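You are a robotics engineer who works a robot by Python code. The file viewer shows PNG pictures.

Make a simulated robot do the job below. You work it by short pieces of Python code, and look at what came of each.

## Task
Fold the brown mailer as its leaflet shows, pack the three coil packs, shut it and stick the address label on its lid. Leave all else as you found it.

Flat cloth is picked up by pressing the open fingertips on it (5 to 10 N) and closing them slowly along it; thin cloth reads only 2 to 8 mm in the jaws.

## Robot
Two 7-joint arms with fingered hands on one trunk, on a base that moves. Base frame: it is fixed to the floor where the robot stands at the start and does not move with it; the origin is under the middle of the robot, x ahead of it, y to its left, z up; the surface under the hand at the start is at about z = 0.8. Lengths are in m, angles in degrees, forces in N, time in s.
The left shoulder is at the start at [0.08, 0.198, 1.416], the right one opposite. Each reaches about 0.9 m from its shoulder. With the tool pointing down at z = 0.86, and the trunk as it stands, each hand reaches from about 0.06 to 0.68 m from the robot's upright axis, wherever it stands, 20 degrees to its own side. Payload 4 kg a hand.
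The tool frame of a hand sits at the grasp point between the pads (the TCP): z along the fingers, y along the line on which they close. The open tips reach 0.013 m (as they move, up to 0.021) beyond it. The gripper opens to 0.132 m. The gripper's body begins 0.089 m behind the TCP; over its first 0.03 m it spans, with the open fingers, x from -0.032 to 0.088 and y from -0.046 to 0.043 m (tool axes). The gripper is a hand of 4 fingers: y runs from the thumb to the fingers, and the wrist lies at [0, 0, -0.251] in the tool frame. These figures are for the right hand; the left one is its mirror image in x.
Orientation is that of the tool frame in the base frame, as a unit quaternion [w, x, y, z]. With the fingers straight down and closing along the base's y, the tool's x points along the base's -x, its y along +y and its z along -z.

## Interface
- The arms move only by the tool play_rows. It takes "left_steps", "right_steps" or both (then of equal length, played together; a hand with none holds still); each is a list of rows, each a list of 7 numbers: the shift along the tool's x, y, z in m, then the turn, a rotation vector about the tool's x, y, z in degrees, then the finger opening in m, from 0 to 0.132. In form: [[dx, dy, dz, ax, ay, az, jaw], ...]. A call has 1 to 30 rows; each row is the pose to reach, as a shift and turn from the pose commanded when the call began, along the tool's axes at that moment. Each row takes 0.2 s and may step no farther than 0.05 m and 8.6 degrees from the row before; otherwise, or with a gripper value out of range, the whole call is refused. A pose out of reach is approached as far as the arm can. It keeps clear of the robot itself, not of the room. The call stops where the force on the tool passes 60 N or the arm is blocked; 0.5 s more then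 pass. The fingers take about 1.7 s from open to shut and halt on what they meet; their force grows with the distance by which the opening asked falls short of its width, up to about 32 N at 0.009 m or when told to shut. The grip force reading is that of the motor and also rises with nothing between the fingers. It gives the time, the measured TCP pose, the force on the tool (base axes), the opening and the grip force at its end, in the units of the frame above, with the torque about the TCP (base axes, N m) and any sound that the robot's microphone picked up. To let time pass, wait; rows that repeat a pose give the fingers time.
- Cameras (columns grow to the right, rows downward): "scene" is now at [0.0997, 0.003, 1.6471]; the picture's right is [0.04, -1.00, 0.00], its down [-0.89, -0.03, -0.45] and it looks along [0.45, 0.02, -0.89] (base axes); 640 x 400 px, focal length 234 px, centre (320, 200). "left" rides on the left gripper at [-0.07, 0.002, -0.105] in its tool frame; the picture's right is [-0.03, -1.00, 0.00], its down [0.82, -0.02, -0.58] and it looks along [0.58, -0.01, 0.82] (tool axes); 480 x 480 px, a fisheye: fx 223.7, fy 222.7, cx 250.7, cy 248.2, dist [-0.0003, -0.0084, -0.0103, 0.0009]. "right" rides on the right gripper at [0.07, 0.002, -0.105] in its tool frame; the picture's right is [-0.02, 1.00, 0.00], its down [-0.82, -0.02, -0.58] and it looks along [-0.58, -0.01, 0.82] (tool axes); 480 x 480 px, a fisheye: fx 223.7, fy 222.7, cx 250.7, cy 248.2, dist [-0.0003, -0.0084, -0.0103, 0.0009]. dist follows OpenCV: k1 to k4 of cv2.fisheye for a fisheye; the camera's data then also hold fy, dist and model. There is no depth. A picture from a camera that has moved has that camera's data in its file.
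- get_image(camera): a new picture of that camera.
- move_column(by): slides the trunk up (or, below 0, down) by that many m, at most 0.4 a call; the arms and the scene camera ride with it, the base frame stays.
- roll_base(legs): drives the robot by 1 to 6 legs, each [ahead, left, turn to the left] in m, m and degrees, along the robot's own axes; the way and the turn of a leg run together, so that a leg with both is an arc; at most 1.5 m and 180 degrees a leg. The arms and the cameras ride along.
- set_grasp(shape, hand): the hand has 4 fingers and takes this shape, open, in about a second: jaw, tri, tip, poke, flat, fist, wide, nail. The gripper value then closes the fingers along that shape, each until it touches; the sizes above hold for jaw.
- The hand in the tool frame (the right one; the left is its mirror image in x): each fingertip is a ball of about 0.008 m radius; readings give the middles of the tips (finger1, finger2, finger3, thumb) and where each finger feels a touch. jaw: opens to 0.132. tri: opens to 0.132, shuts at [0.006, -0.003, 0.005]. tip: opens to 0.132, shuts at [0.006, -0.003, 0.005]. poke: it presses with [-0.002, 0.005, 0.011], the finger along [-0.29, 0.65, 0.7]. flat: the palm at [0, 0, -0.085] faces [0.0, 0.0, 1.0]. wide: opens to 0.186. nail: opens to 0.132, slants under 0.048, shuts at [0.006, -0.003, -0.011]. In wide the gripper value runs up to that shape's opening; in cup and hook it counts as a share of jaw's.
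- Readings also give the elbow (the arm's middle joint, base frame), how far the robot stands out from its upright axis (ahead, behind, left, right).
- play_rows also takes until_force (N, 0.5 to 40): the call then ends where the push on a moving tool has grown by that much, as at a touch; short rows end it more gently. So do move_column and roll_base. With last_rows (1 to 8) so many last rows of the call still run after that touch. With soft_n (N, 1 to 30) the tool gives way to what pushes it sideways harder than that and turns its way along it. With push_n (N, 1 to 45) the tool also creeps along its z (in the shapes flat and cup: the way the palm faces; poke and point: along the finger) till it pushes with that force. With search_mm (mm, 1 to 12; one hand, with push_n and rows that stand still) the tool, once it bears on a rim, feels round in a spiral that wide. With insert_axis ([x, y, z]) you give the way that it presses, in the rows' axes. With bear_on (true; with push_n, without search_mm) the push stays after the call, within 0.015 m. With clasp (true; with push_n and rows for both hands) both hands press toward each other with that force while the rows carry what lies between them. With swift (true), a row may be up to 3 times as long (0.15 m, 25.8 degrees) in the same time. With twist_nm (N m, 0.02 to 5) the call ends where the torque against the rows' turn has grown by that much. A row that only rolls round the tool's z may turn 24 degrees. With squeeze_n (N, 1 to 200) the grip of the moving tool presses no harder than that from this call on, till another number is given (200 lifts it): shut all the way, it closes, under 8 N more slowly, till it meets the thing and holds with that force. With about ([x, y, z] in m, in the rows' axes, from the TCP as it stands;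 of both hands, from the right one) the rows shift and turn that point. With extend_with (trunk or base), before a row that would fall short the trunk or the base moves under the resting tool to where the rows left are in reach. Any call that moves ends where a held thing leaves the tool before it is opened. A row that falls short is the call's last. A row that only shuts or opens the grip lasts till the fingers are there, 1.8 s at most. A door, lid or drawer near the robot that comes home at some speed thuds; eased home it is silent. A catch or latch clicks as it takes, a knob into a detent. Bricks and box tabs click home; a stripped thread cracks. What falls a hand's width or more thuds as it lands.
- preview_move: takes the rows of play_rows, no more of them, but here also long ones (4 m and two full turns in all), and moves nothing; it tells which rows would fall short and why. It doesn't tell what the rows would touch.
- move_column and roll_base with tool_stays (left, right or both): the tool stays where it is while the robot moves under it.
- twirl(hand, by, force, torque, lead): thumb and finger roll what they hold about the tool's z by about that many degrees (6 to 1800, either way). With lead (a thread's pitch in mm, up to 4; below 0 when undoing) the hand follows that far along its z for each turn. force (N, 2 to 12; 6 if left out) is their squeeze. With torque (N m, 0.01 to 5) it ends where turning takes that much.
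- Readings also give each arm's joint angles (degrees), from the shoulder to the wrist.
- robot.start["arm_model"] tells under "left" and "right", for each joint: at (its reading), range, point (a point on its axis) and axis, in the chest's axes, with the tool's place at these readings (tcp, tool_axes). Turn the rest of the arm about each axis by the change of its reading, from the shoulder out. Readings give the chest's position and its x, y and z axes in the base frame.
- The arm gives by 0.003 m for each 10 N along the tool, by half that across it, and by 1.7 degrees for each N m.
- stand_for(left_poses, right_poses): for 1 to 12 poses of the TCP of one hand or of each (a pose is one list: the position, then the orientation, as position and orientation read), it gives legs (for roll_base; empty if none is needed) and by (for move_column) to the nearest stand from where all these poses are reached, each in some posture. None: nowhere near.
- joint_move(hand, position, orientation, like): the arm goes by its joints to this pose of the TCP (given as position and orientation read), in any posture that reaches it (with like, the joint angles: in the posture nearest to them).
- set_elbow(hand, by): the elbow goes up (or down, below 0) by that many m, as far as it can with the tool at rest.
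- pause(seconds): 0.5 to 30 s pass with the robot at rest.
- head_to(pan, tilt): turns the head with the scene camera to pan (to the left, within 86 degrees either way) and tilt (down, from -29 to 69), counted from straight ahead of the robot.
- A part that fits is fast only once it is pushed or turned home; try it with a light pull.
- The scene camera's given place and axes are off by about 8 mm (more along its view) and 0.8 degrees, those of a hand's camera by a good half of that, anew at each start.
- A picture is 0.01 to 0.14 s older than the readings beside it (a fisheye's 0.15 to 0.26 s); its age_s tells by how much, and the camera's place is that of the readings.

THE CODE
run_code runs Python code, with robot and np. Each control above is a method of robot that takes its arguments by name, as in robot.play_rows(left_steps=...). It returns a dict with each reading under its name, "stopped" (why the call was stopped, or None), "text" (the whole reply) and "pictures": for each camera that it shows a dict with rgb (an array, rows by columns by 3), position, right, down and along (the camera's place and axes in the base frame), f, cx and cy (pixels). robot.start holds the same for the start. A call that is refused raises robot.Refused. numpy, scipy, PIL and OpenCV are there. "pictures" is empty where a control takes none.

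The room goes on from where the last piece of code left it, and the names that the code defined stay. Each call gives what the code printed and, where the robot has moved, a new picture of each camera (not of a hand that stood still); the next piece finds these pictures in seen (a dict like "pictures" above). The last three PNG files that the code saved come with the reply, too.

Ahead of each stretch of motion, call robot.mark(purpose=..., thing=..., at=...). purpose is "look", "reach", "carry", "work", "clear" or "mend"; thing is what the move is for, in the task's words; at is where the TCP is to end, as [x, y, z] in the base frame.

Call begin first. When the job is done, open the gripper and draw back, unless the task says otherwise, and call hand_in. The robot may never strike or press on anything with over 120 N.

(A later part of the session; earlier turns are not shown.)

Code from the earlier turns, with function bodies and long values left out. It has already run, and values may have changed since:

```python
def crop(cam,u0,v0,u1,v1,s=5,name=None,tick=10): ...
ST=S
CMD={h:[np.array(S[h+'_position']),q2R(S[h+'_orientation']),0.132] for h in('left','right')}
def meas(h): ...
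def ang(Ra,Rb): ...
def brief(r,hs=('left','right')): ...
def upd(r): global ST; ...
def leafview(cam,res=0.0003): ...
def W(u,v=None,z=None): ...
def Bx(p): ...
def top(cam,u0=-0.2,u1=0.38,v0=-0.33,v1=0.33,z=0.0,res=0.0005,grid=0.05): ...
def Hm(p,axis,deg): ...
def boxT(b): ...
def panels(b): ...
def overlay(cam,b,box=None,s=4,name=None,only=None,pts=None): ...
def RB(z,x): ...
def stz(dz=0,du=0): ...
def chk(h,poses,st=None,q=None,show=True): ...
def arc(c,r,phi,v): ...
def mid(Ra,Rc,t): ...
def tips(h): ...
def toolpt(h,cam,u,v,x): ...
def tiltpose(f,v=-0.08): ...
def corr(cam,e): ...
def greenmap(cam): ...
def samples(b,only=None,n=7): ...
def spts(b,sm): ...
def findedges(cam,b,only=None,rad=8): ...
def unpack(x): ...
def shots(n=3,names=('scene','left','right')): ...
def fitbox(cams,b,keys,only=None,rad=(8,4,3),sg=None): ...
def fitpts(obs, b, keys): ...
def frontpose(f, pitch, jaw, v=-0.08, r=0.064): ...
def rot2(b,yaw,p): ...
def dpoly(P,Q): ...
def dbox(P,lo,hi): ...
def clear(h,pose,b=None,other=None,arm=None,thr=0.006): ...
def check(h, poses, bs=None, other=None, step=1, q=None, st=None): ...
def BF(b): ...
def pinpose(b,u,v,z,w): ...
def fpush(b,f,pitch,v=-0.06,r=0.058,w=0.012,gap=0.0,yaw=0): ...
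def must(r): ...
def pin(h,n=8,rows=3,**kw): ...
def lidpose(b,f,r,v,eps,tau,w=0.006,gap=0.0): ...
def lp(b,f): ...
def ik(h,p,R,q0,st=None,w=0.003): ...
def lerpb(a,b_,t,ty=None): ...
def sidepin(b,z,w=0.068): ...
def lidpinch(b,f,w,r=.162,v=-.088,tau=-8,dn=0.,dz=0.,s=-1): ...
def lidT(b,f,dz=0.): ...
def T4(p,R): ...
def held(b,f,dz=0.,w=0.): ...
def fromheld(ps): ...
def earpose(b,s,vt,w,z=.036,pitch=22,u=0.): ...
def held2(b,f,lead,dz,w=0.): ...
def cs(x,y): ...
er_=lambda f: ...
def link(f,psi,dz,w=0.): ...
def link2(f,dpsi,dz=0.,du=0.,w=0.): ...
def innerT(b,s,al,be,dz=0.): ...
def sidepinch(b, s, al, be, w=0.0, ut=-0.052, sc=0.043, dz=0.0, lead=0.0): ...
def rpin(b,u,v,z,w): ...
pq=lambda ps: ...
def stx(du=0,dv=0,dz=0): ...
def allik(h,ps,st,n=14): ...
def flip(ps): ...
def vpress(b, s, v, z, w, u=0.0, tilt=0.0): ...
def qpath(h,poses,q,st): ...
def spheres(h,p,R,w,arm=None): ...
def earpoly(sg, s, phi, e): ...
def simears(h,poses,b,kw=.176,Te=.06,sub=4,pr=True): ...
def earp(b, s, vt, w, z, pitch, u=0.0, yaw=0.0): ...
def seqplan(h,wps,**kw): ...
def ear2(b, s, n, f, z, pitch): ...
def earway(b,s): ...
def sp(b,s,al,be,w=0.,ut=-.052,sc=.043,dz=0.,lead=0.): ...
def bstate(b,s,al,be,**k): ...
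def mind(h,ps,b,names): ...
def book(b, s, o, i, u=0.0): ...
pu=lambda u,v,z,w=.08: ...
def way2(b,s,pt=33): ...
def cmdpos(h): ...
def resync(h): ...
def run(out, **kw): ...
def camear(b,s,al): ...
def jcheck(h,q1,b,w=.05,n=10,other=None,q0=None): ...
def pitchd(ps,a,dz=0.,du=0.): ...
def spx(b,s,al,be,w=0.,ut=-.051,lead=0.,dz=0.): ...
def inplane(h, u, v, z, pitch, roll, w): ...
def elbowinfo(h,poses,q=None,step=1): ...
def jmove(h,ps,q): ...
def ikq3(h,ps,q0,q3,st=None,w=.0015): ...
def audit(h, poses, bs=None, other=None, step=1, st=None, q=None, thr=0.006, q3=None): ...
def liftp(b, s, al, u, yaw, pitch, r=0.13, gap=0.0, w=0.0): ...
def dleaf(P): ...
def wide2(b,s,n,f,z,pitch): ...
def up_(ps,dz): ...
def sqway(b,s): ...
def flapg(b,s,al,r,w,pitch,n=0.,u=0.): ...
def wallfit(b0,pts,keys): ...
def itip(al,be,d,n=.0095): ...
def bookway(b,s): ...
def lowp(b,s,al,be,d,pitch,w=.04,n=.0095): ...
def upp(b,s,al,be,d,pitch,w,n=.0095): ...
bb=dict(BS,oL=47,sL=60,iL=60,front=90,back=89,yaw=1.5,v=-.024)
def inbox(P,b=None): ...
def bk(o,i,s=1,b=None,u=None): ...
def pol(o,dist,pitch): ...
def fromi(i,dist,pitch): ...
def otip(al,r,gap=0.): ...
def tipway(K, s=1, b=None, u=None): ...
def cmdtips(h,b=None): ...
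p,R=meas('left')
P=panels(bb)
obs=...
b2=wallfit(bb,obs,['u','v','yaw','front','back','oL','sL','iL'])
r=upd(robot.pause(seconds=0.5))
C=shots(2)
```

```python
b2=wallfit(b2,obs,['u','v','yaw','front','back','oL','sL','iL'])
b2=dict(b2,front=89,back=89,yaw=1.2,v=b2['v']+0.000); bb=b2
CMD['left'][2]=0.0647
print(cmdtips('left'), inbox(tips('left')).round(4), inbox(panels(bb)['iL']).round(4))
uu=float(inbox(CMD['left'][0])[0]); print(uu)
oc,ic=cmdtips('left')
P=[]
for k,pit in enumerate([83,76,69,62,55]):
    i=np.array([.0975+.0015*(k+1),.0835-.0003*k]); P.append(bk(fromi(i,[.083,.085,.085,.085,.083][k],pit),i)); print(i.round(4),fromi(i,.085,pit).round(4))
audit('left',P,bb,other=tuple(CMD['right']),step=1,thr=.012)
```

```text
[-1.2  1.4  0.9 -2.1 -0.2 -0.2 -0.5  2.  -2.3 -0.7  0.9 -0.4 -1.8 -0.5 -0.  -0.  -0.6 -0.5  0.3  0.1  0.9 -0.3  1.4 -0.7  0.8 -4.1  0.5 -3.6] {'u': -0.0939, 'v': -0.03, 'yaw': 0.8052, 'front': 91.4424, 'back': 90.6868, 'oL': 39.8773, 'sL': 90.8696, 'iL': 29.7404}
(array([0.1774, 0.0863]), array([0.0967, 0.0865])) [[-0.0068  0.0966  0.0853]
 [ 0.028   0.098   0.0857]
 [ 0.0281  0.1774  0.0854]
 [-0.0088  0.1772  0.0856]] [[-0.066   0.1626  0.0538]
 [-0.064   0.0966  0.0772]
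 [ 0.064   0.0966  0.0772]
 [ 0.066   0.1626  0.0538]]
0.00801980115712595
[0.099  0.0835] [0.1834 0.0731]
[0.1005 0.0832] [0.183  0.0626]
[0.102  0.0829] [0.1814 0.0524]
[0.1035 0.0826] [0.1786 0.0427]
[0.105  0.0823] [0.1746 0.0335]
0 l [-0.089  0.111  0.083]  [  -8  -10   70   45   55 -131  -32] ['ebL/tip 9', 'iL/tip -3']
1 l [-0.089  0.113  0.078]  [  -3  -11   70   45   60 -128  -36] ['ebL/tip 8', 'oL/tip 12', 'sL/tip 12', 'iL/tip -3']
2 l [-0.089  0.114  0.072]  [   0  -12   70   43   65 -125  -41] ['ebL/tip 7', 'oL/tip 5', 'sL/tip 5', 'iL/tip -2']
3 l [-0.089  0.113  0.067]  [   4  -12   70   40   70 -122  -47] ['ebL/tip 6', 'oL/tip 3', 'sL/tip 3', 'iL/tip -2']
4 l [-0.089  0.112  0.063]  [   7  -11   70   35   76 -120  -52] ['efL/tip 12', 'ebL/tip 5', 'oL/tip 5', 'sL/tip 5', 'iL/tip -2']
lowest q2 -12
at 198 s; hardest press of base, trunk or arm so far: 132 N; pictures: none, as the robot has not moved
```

```python
P=[bk(fromi(i,.078,pit),i) for i,pit in [((.1005,.0842),83),((.1035,.0838),76)]]
r=run({'left':P},until_force=12)
print(inbox(tips('left')).round(4))
C=shots(2)
overlay(C['left'],bb,(150,80,340,310),5,'a.png',only=['front','back','iL','sL','base','oL'],pts=tips('left'))
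```

```text
t 198.6 stopped: None
  left p [0.2931 0.0602 0.8808] err [0.2 1.4 1.6] 0.3 F [-1.1, 4.3, 5.7] T [-0.11, -0.14, 0.04] w 0.0609 g 0.1 q [  -4.   -8.   61.   55.   65. -135.  -31.]
  * left_touch [None, [0.018, 0.0357, 0.0145], None, None]
  * right_touch [[0.0157, 0.0531, -0.052], None, None, [0.019, -0.0553, -0.0459]]
  * left joints allow a turn about the tool's z of [160.0, -220.0]
  * hardest press of base, trunk or arm so far 132 N
  * stops so far 4
[[-0.0099  0.1038  0.0848]
 [ 0.0265  0.1085  0.0838]
 [ 0.0267  0.1805  0.0668]
 [-0.0094  0.1811  0.0663]]
at 199 s; hardest press of base, trunk or arm so far: 132 N; pictures: scene, left, a.png
```

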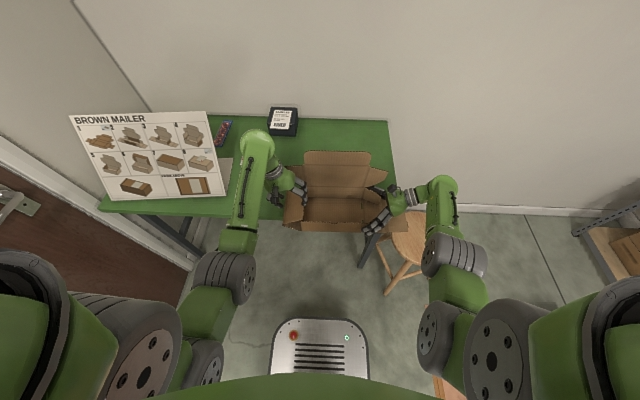

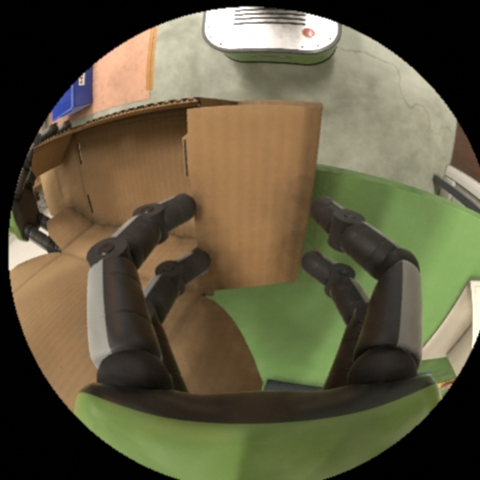

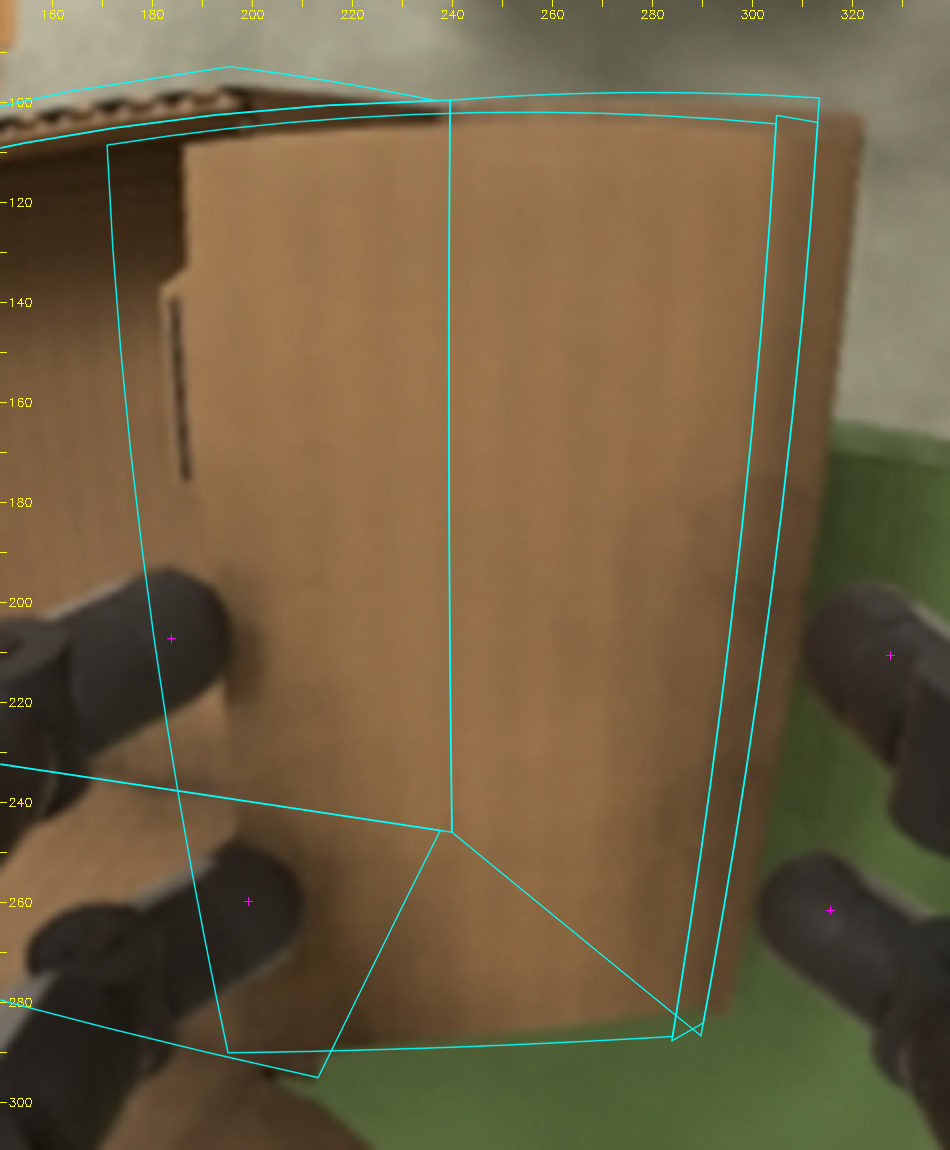

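```python
obs=[('left','iL',0,315,106),('left','iL',1,186.5,108.5),('left','iL',2,203,289),('left','iL',3,291,282),('left','front',2,199,99),('left','oL',1,322,103)]
crop(C['right'],130,30,370,290,4,'b.png')
b2=wallfit(bb,obs,['v','oL','sL','iL'])
def topose(o,dist,pit,s=1,b=None,u=None): return bk(o,pol(o,dist,pit),s,b,u)
uu=0.004
K=[((.190,.052),.090,66,(35,100)),((.190,.034),.104,56,(35,70)),((.178,.024),.118,47,(35,55)),((.160,.028),.126,41,(40,55)),((.146,.043),.126,36,(60,55)),((.130,.050),.126,33,(80,55)),((.1205,.051),.126,32,(91,55))]
P=[topose(o,d,p) for o,d,p,_ in K]; bs=[bstate(bb,1,*k[3]) for k in K]
audit('left',P,bs,other=tuple(CMD['right']),step=1,thr=.012)
```

```text
[-0.4 -0.1 -1.4 -1.6  1.5 -0.4  0.5  0.5 -1.1 -6.5  1.1 -1.9] {'v': -0.0286, 'oL': 33.9449, 'sL': 101.0373, 'iL': 23.0868}
0 l [-0.093  0.121  0.075]  [   3  -13   70   45   69 -126  -42] ['oL/tip 11', 'sL/tip 9', 'iL/dist 5']
1 l [-0.093  0.12   0.067]  [   8  -13   70   39   76 -122  -50] ['oL/tip 12', 'sL/tip 12']
2 l [-0.093  0.108  0.068]  [  10  -12   70   33   83 -119  -56] ['oL/tip 11', 'sL/dist 11']
3 l [-0.093  0.092  0.079]  [  11  -11   70   31   89 -119  -57] ['oL/tip 2', 'sL/mid 5', 'iL/mid 7']
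4 l [-0.092  0.083  0.097]  [  11  -11   70   30   95 -121  -55] ['oL/tip -0', 'sL/dist 9']
5 l [-0.092  0.07   0.106]  [  10  -11   70   30   97 -120  -55] ['efL/tip 11', 'ebL/tip 11', 'oL/tip 0']
6 l [-0.092  0.061  0.107]  [  10  -12   70   30   98 -119  -55] ['efL/tip 2', 'ebL/tip 2', 'oL/tip 0']
lowest q2 -13
at 199 s; hardest press of base, trunk or arm so far: 132 N; pictures: b.png
```

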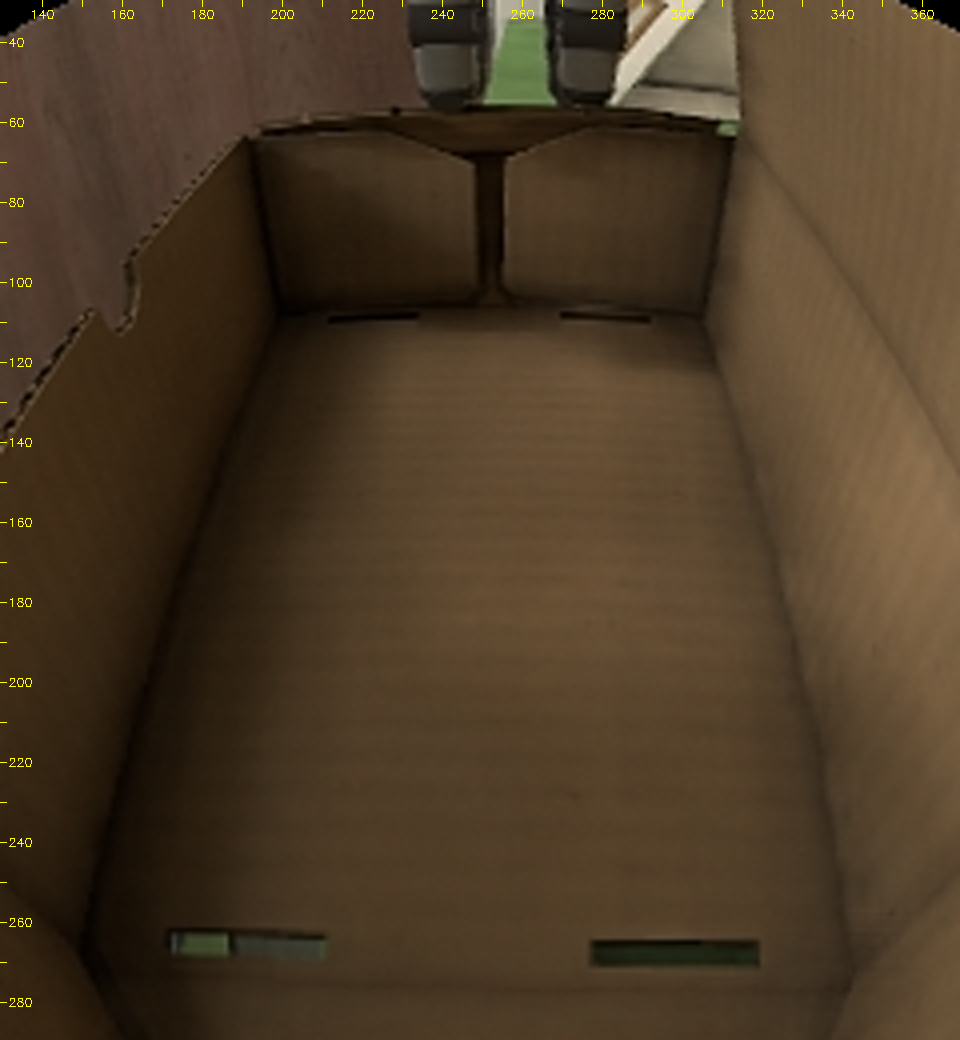

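```python
K=[((.188,.062),.087,68),((.193,.046),.099,60),((.191,.030),.111,53),((.180,.020),.121,47),(otip(30,.057,.002),.126,43),(otip(45,.056),.126,39),(otip(60,.055),.126,36)]
P=[topose(o,d,p) for o,d,p in K]
for (o,d,p) in K: print(np.round(o,4),pol(o,d,p).round(4))
robot.mark(purpose='mend',thing='left side wall of the mailer: new hold from outside',at=[float(x) for x in P[-1][0]])
prev=CMD['left']
for ps in P: print(round(np.linalg.norm(ps[0]-prev[0]),3),round(ang(ps[1],prev[1]),1)); prev=ps
r=run({'left':P+[P[-1]]},until_force=10)
print(inbox(tips('left')).round(4))
C=shots(2)
b2=bstate(bb,1,60,55)
overlay(C['left'],b2,(100,60,400,380),3,'a.png',only=['front','back','iL','sL','base','oL'],pts=tips('left'))
overlay(C['right'],b2,(160,0,350,140),5,'b.png',only=['iL'])
```

```text
[0.188 0.062] [0.1073 0.0946]
[0.193 0.046] [0.1073 0.0955]
[0.191 0.03 ] [0.1024 0.0968]
[0.18 0.02] [0.0915 0.1025]
[0.1666 0.0205] [0.0807 0.1127]
[0.1578 0.0349] [0.0785 0.1328]
[0.1472 0.0449] [0.0732 0.1468]
0.009 8.0
0.008 8.0
0.008 7.0
0.011 6.0
0.013 4.0
0.018 4.0
0.014 3.0
t 202.3 stopped: None
  left p [0.2961 0.0294 0.8981] err [-0.  -1.  -0.7] 0.4 F [-0.1, 0.7, -0.9] T [0.06, -0.01, 0.0] w 0.1101 g 0.2 q [  11.   -7.   56.   47.  100. -127.  -46.]
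  * left_touch [None, None, None, [-0.0183, -0.0566, 0.0072]]
  * right_touch [[0.0164, 0.0531, -0.0512], None, None, [0.0193, -0.054, -0.0453]]
  * left joints allow a turn about the tool's z of [140.0, -240.0]
  * hardest press of base, trunk or arm so far 132 N
  * stops so far 4
[[-0.015   0.0718  0.1466]
 [ 0.0218  0.0718  0.1463]
 [ 0.0218  0.1473  0.0426]
 [-0.0133  0.1474  0.0436]]
at 202 s; hardest press of base, trunk or arm so far: 132 N; pictures: scene, left, a.png, b.png
```

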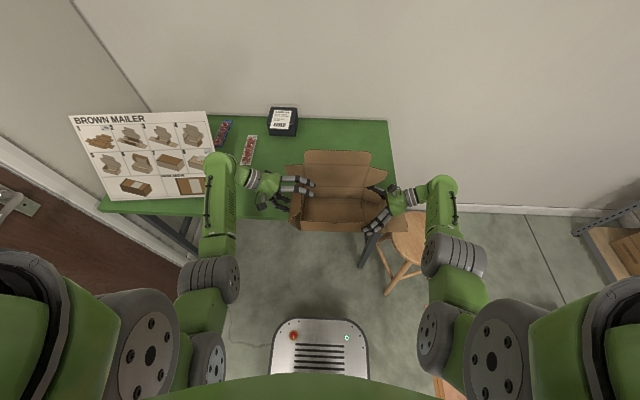

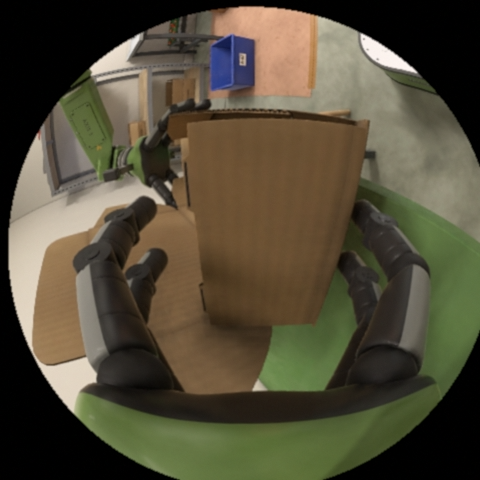

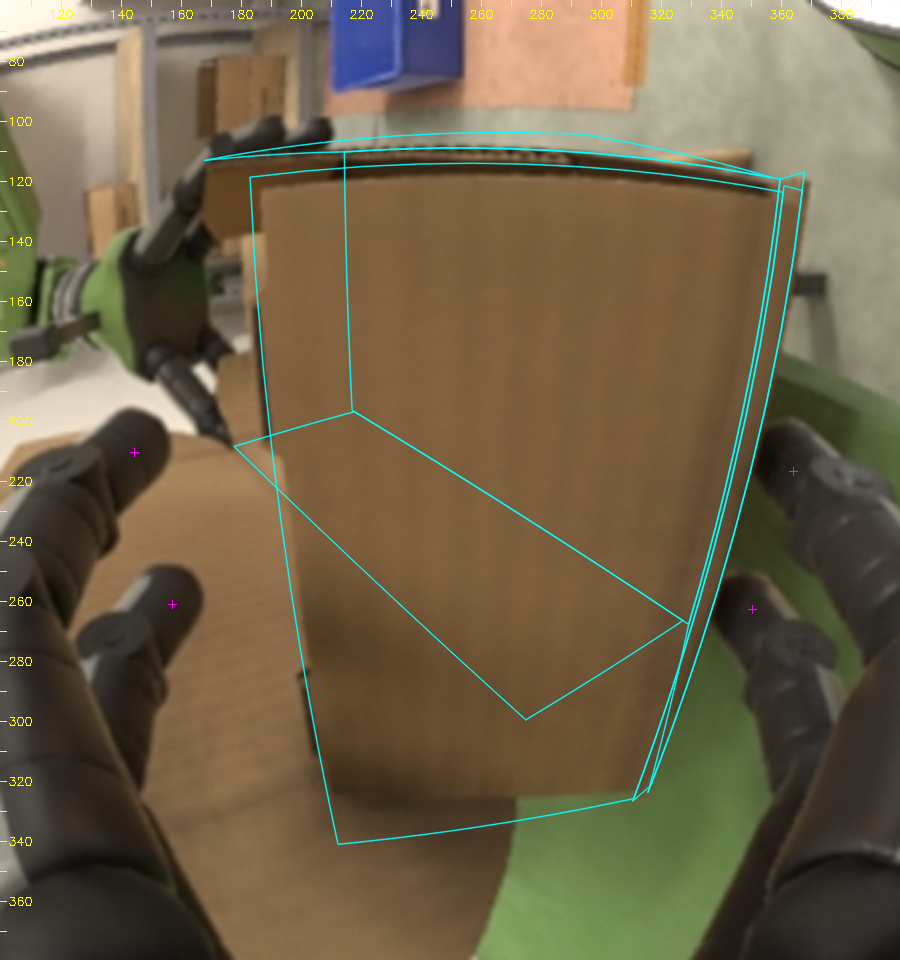

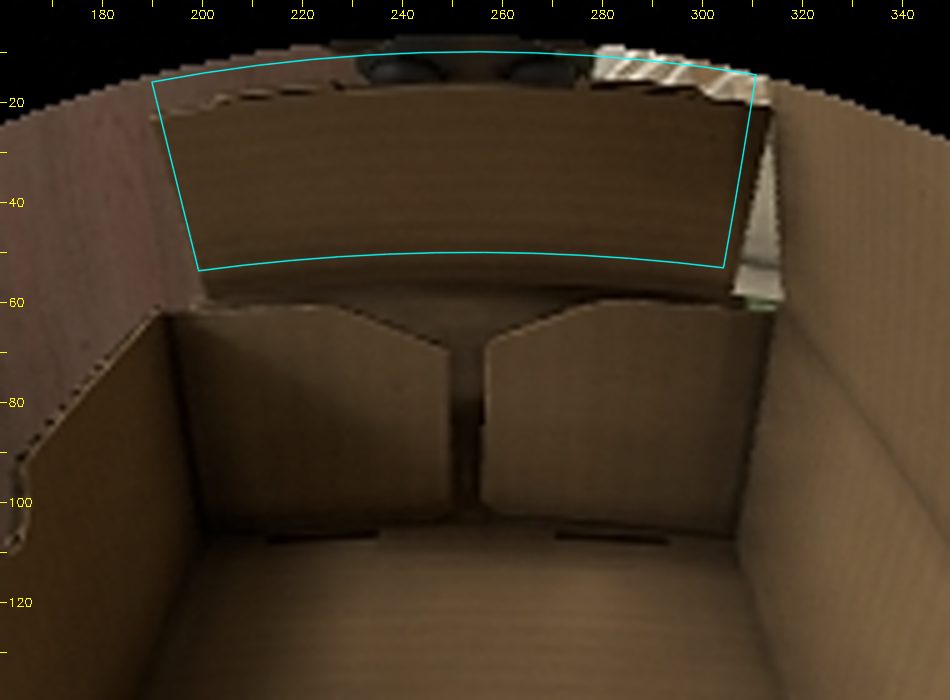

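```python
crop(C['right'],130,200,370,290,4,'b.png')
obs=[('left','iL',0,358,126),('left','iL',1,187,123),('left','iL',2,210,324),('left','iL',3,309,323),('left','front',2,289,111),('left','oL',1,369,120)]
b2=wallfit(bstate(bb,1,58,68),obs,['u','v','oL','sL','iL'])
overlay(C['right'],b2,(130,30,370,290),4,'a.png',only=['slotR0','slotR1','slotL0','slotL1','base','front','back'])
print(inbox(tips('left'),b2).round(4),inbox(panels(b2)['iL'],b2).round(4))
```

```text
[-2.   1.1  1.6 -0.7  2.   1.1 -0.4  1.1  1.  -3.4 -1.4  1.2] {'u': -0.0918, 'v': -0.0319, 'oL': 58.4497, 'sL': 49.5817, 'iL': 16.5365}
[[-0.017   0.0736  0.1466]
 [ 0.0198  0.0737  0.1463]
 [ 0.0197  0.1491  0.0426]
 [-0.0154  0.1493  0.0436]] [[-0.066   0.1473  0.0704]
 [-0.064   0.1076  0.1281]
 [ 0.064   0.1076  0.1281]
 [ 0.066   0.1473  0.0704]]
at 202 s; hardest press of base, trunk or arm so far: 132 N; pictures: b.png, a.png
```

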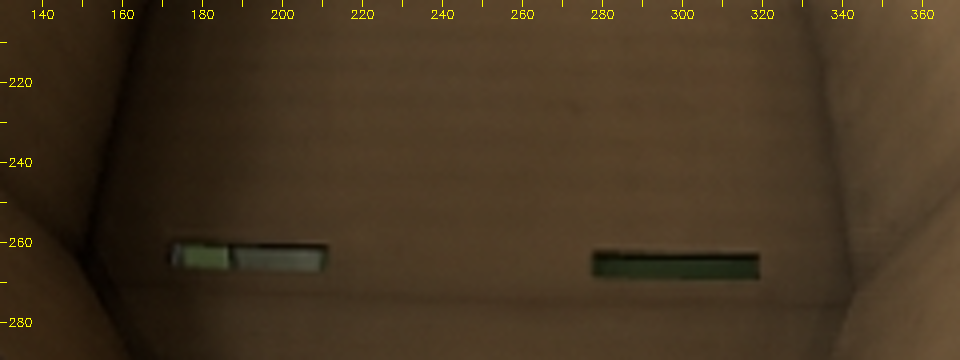

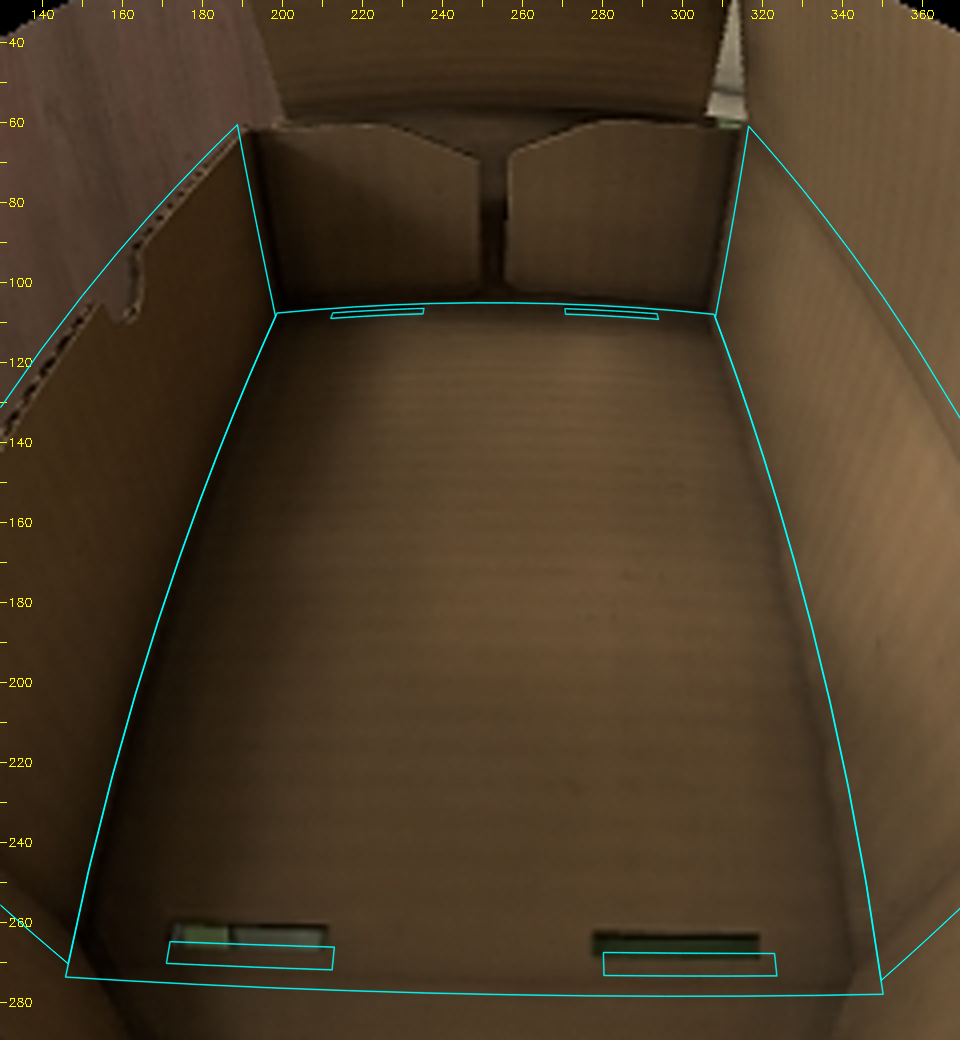

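```python
bb=dict(b2,u=-.093,v=-.0298,yaw=1.0); uu=0.003
oc,ic=cmdtips('left'); print(oc,ic)
P=[topose(otip(69,.0535),.120,36),topose(otip(78,.053),.109,37),topose(otip(85,.052),.097,39),bk(otip(90,.051),itip(90,66,.051))]
bs=[bstate(bb,1,a,66) for a in(69,78,85,90)]
for be,d,zo in[(77,.0505,.053),(88,.050,.052),(99,.049,.050),(110,.048,.048),(120,.047,.046)]:
    P.append(bk((.1208,zo),itip(90,be,d))); bs.append(bstate(bb,1,90,be))
prev=CMD['left']
for ps in P: print(round(np.linalg.norm(ps[0]-prev[0]),3),round(ang(ps[1],prev[1]),1),round(ps[2],4)); prev=ps
audit('left',P,bs,other=tuple(CMD['right']),step=1,thr=.005)
```

```text
[0.147  0.0449] [0.0729 0.1468]
0.006 0.2 0.104
0.006 1.0 0.093
0.006 2.0 0.081
0.009 5.6 0.0638
0.005 7.3 0.0612
0.005 6.8 0.0587
0.006 5.8 0.0555
0.006 5.5 0.0514
0.005 4.6 0.0471
0 l [-0.092  0.079  0.1  ]  [  11  -11   70   31   95 -121  -54] ['oL/tip -0']
1 l [-0.092  0.073  0.098]  [  10  -12   70   32   94 -120  -54] ['oL/tip -0']
2 l [-0.092  0.069  0.094]  [   8  -12   70   33   91 -119  -53] ['oL/tip 0']
3 l [-0.092  0.067  0.085]  [   6  -13   70   36   85 -118  -51] ['efL/tip 2', 'ebL/tip 2', 'oL/tip -0', 'iL/tip 0']
4 l [-0.092  0.064  0.081]  [   2  -13   70   40   78 -118  -47] ['efL/tip 2', 'ebL/tip 2', 'oL/tip -0', 'iL/tip 0']
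5 l [-0.092  0.062  0.076]  [  -1  -13   70   42   72 -119  -43] ['efL/tip 2', 'ebL/tip 2', 'oL/tip -0', 'iL/tip 0']
6 l [-0.092  0.061  0.07 ]  [  -4  -13   70   43   66 -119  -41] ['efL/tip 2', 'ebL/tip 2', 'oL/tip -0', 'iL/tip -0']
7 l [-0.092  0.061  0.064]  [  -7  -12   70   42   61 -120  -38] ['efL/tip 2', 'ebL/tip 2', 'oL/tip -0', 'iL/tip 0']
8 l [-0.092  0.062  0.059]  [ -10  -11   70   41   56 -120  -36] ['efL/tip 2', 'ebL/tip 2', 'oL/tip -0', 'iL/tip -0']
lowest q2 -13
at 202 s; hardest press of base, trunk or arm so far: 132 N; pictures: none, as the robot has not moved
```

```python
OP=[(otip(69,.0535),.120,36),(otip(78,.053),.109,37),(otip(85,.052),.097,39.5),(otip(90,.051),.085,44.5),((.1208,.053),.0795,52),((.1208,.052),.0755,59),((.1208,.050),.0715,65),((.1208,.048),.0675,70.5),((.1208,.046),.063,75)]
P=[topose(*a) for a in OP]
robot.mark(purpose='work',thing='left inner wall of the mailer',at=[float(x) for x in P[-1][0]])
r=run({'left':P+[P[-1]]},until_force=10)
print(inbox(tips('left')).round(4))
C=shots(2)
b2=bstate(bb,1,90,120)
overlay(C['left'],b2,(100,60,400,380),3,'a.png',only=['front','back','iL','sL','base','oL'],pts=tips('left'))
overlay(C['right'],b2,(160,0,350,140),5,'b.png',only=['iL'])
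```

```text
t 205.2 stopped: None
  left p [0.3024 0.0079 0.861 ] err [ 0.3 -0.9  2. ] 0.3 F [0.6, -0.2, 3.7] T [-0.09, -0.03, -0.01] w 0.0473 g 0.1 q [ -10.   -7.   58.   53.   60. -127.  -31.]
  * left_touch [[-0.0159, 0.0266, 0.0133], [0.0203, 0.027, 0.0127], None, None]
  * right_touch [[0.0155, 0.0526, -0.0504], None, None, [0.018, -0.0545, -0.0447]]
  * left joints allow a turn about the tool's z of [150.0, -220.0]
  * hardest press of base, trunk or arm so far 132 N
  * stops so far 4
[[-0.0152  0.0624  0.0646]
 [ 0.0213  0.063   0.0642]
 [ 0.0215  0.1194  0.0495]
 [-0.0148  0.1196  0.0491]]
at 205 s; hardest press of base, trunk or arm so far: 132 N; pictures: scene, left, a.png, b.png
```

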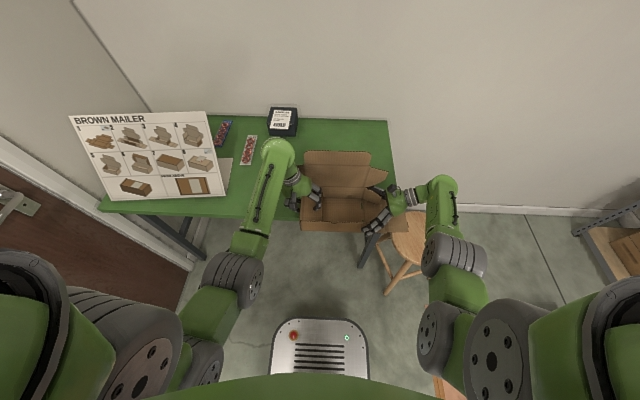

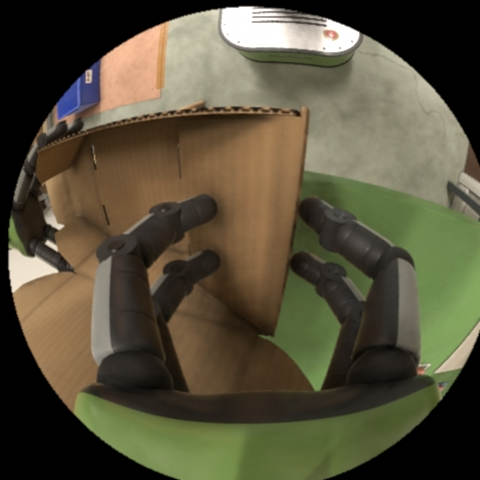

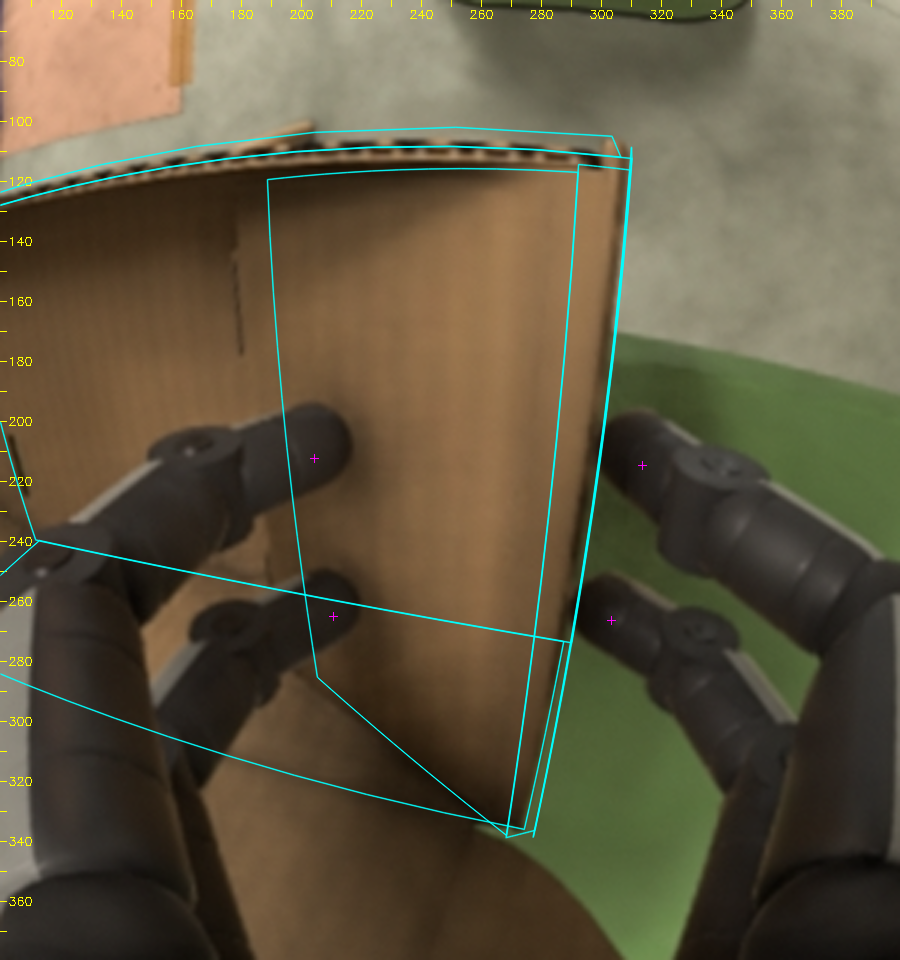

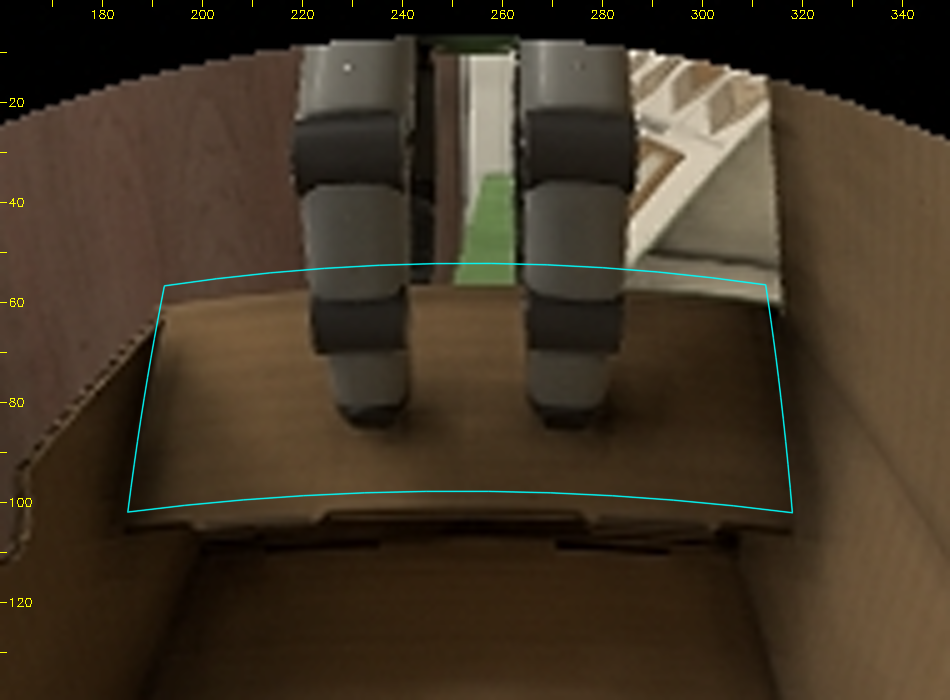

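```python
bb=dict(bb,v=-.0315)
P=[];bs=[]
for be,d,zo in[(130,.047,.0435),(140,.046,.041),(149,.046,.038),(157,.045,.035),(164,.045,.033),(171,.045,.0315),(178,.045,.031)]:
    i=itip(90,be,d)-[0,.003]; P.append(bk((.1208,zo),i)); bs.append(bstate(bb,1,90,be)); print(i.round(4),round(P[-1][2],4))
audit('left',P,bs,other=tuple(CMD['right']),step=2,thr=.001)
r=run({'left':P+[P[-1]]},until_force=12,squeeze_n=20)
print(inbox(tips('left')).round(4))
C=shots(2)
b2=bstate(bb,1,90,178)
overlay(C['left'],b2,(100,60,400,380),3,'a.png',only=['front','back','iL','sL','base','oL'],pts=tips('left'))
crop(C['right'],160,30,350,140,6,'b.png')
```

```text
[0.063  0.0515] 0.0423
[0.0681 0.0448] 0.0369
[0.0729 0.0388] 0.0319
[0.0783 0.0352] 0.0265
[0.083  0.0318] 0.0218
[0.0881 0.0291] 0.0168
[0.0934 0.027 ] 0.0117
0 l [-0.092  0.061  0.052]  [ -14  -10   70   38   48 -120  -34] ['oL/tip -0', 'iL/tip -2']
1 l [-0.092  0.063  0.048]  [ -15   -9   70   37   45 -119  -33] ['oL/tip -0', 'iL/tip -2']
2 l [-0.092  0.065  0.043]  [ -17   -8   70   35   41 -119  -32] ['oL/tip -0', 'iL/tip -2']
3 l [-0.092  0.068  0.04 ]  [ -17   -8   70   34   40 -118  -32] ['oL/tip -0', 'iL/tip -1']
4 l [-0.092  0.07   0.037]  [ -18   -7   70   33   38 -118  -32] ['oL/tip -0', 'iL/tip -1']
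5 l [-0.092  0.073  0.035]  [ -19   -6   70   31   36 -118  -31] ['oL/tip -0', 'iL/tip -0']
6 l [-0.092  0.075  0.034]  [ -20   -5   70   28   32 -118  -29] ['oL/tip -0', 'iL/tip -0']
lowest q2 -10
t 207.5 stopped: None
  left p [0.3007 0.0171 0.8411] err [ 1.9 -4.3  7.2] 0.7 F [0.0, -0.8, 10.4] T [-0.34, -0.14, 0.01] w 0.0273 g 18.2 q [ -21.   -1.   54.   48.   40. -130.  -23.]
  * left_touch [[-0.0164, 0.011, 0.0093], [0.0196, 0.0111, 0.0091], [0.0187, -0.0139, 0.0032], [-0.0174, -0.0135, 0.0027]]
  * right_touch [[0.0154, 0.0522, -0.0517], None, None, [0.0193, -0.0539, -0.044]]
  * left joints allow a turn about the tool's z of [160.0, -200.0]
  * hardest press of base, trunk or arm so far 132 N
  * stops so far 4
[[-0.0139  0.0892  0.0368]
 [ 0.0215  0.088   0.0376]
 [ 0.0219  0.1209  0.0392]
 [-0.0139  0.1203  0.0401]]
at 208 s; hardest press of base, trunk or arm so far: 132 N; pictures: scene, left, a.png, b.png
```

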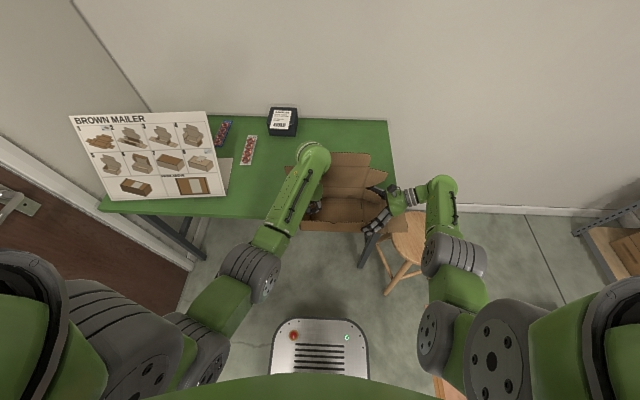

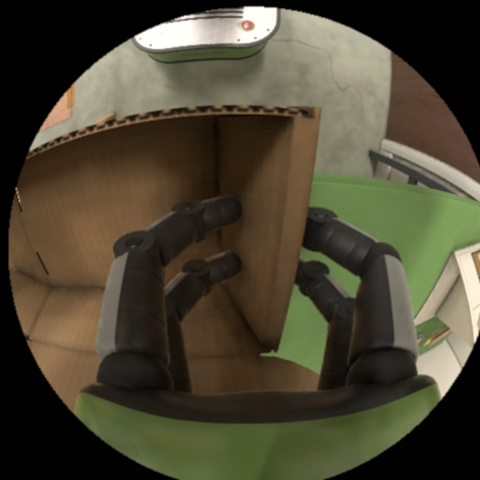

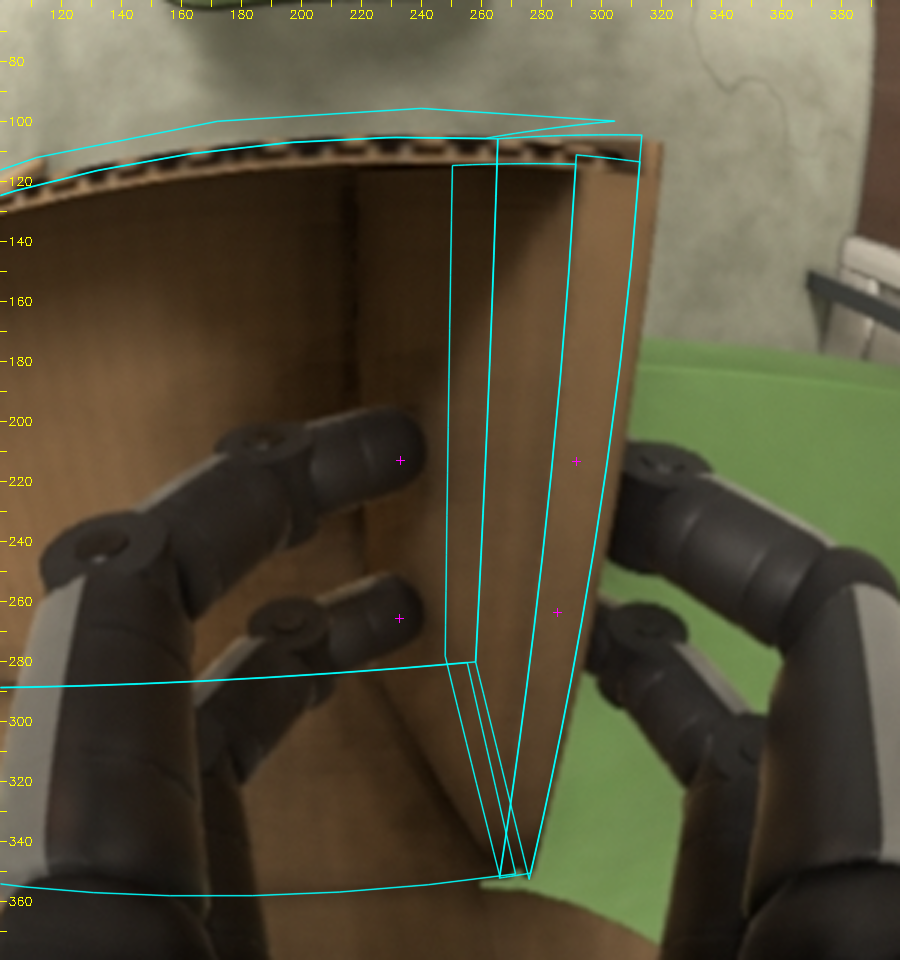

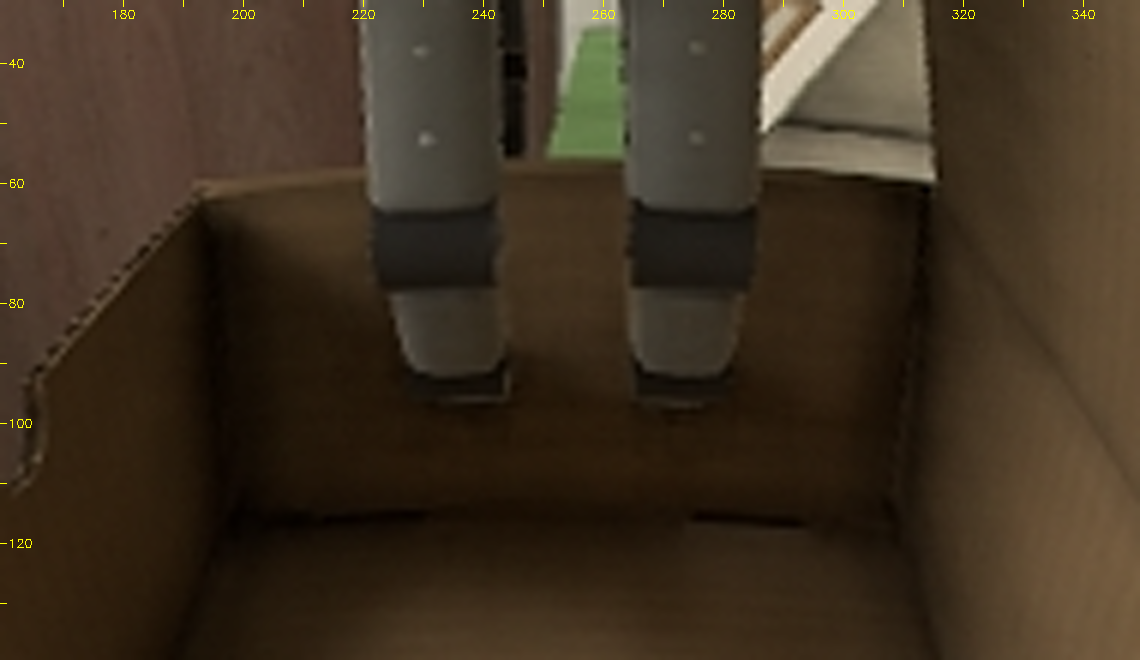

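```python
P=[bk((.1215,.036),(.095,.035)),bk((.1215,.038),(.099,.040))]; P+=[P[-1]]*3
print([round(p[2],4) for p in P])
r=run({'left':P},until_force=18,squeeze_n=26)
print(inbox(tips('left')).round(4)); print([l for l in r['text'].split('\n') if 'sound' in l or 'click' in l])
C=shots(2)
overlay(C['left'],b2,(100,60,400,380),3,'a.png',only=['front','back','iL','sL','base','oL'],pts=tips('left'))
crop(C['right'],160,30,350,140,6,'b.png')
```

```text
[0.0105, 0.0066, 0.0066, 0.0066, 0.0066]
t 209.3 stopped: None
  left p [0.2979 0.0241 0.8447] err [ 0.2 -1.5  0.7] 0.4 F [-0.2, 0.6, 0.0] T [0.09, -0.02, 0.04] w 0.0222 g 26.1 q [ -13.   -6.   57.   53.   51. -129.  -29.]
  * left_mean force [-0.22, 0.96, -0.48]
  * left_touch [[-0.0185, 0.0031, 0.001], [0.018, 0.003, 0.0009], [0.0183, -0.0064, 0.0009], [-0.0182, -0.0053, 0.0007]]
  * right_mean force [-0.42, -0.98, 0.46]
  * right_touch [[0.0157, 0.0528, -0.0508], None, None, [0.019, -0.0526, -0.044]]
  * left joints allow a turn about the tool's z of [150.0, -210.0]
  * hardest press of base, trunk or arm so far 132 N
  * stops so far 4
[[-0.0148  0.101   0.0441]
 [ 0.0207  0.1015  0.0443]
 [ 0.0217  0.1207  0.0429]
 [-0.0154  0.1202  0.0426]]
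[]
at 209 s; hardest press of base, trunk or arm so far: 132 N; pictures: scene, left, a.png, b.png
```

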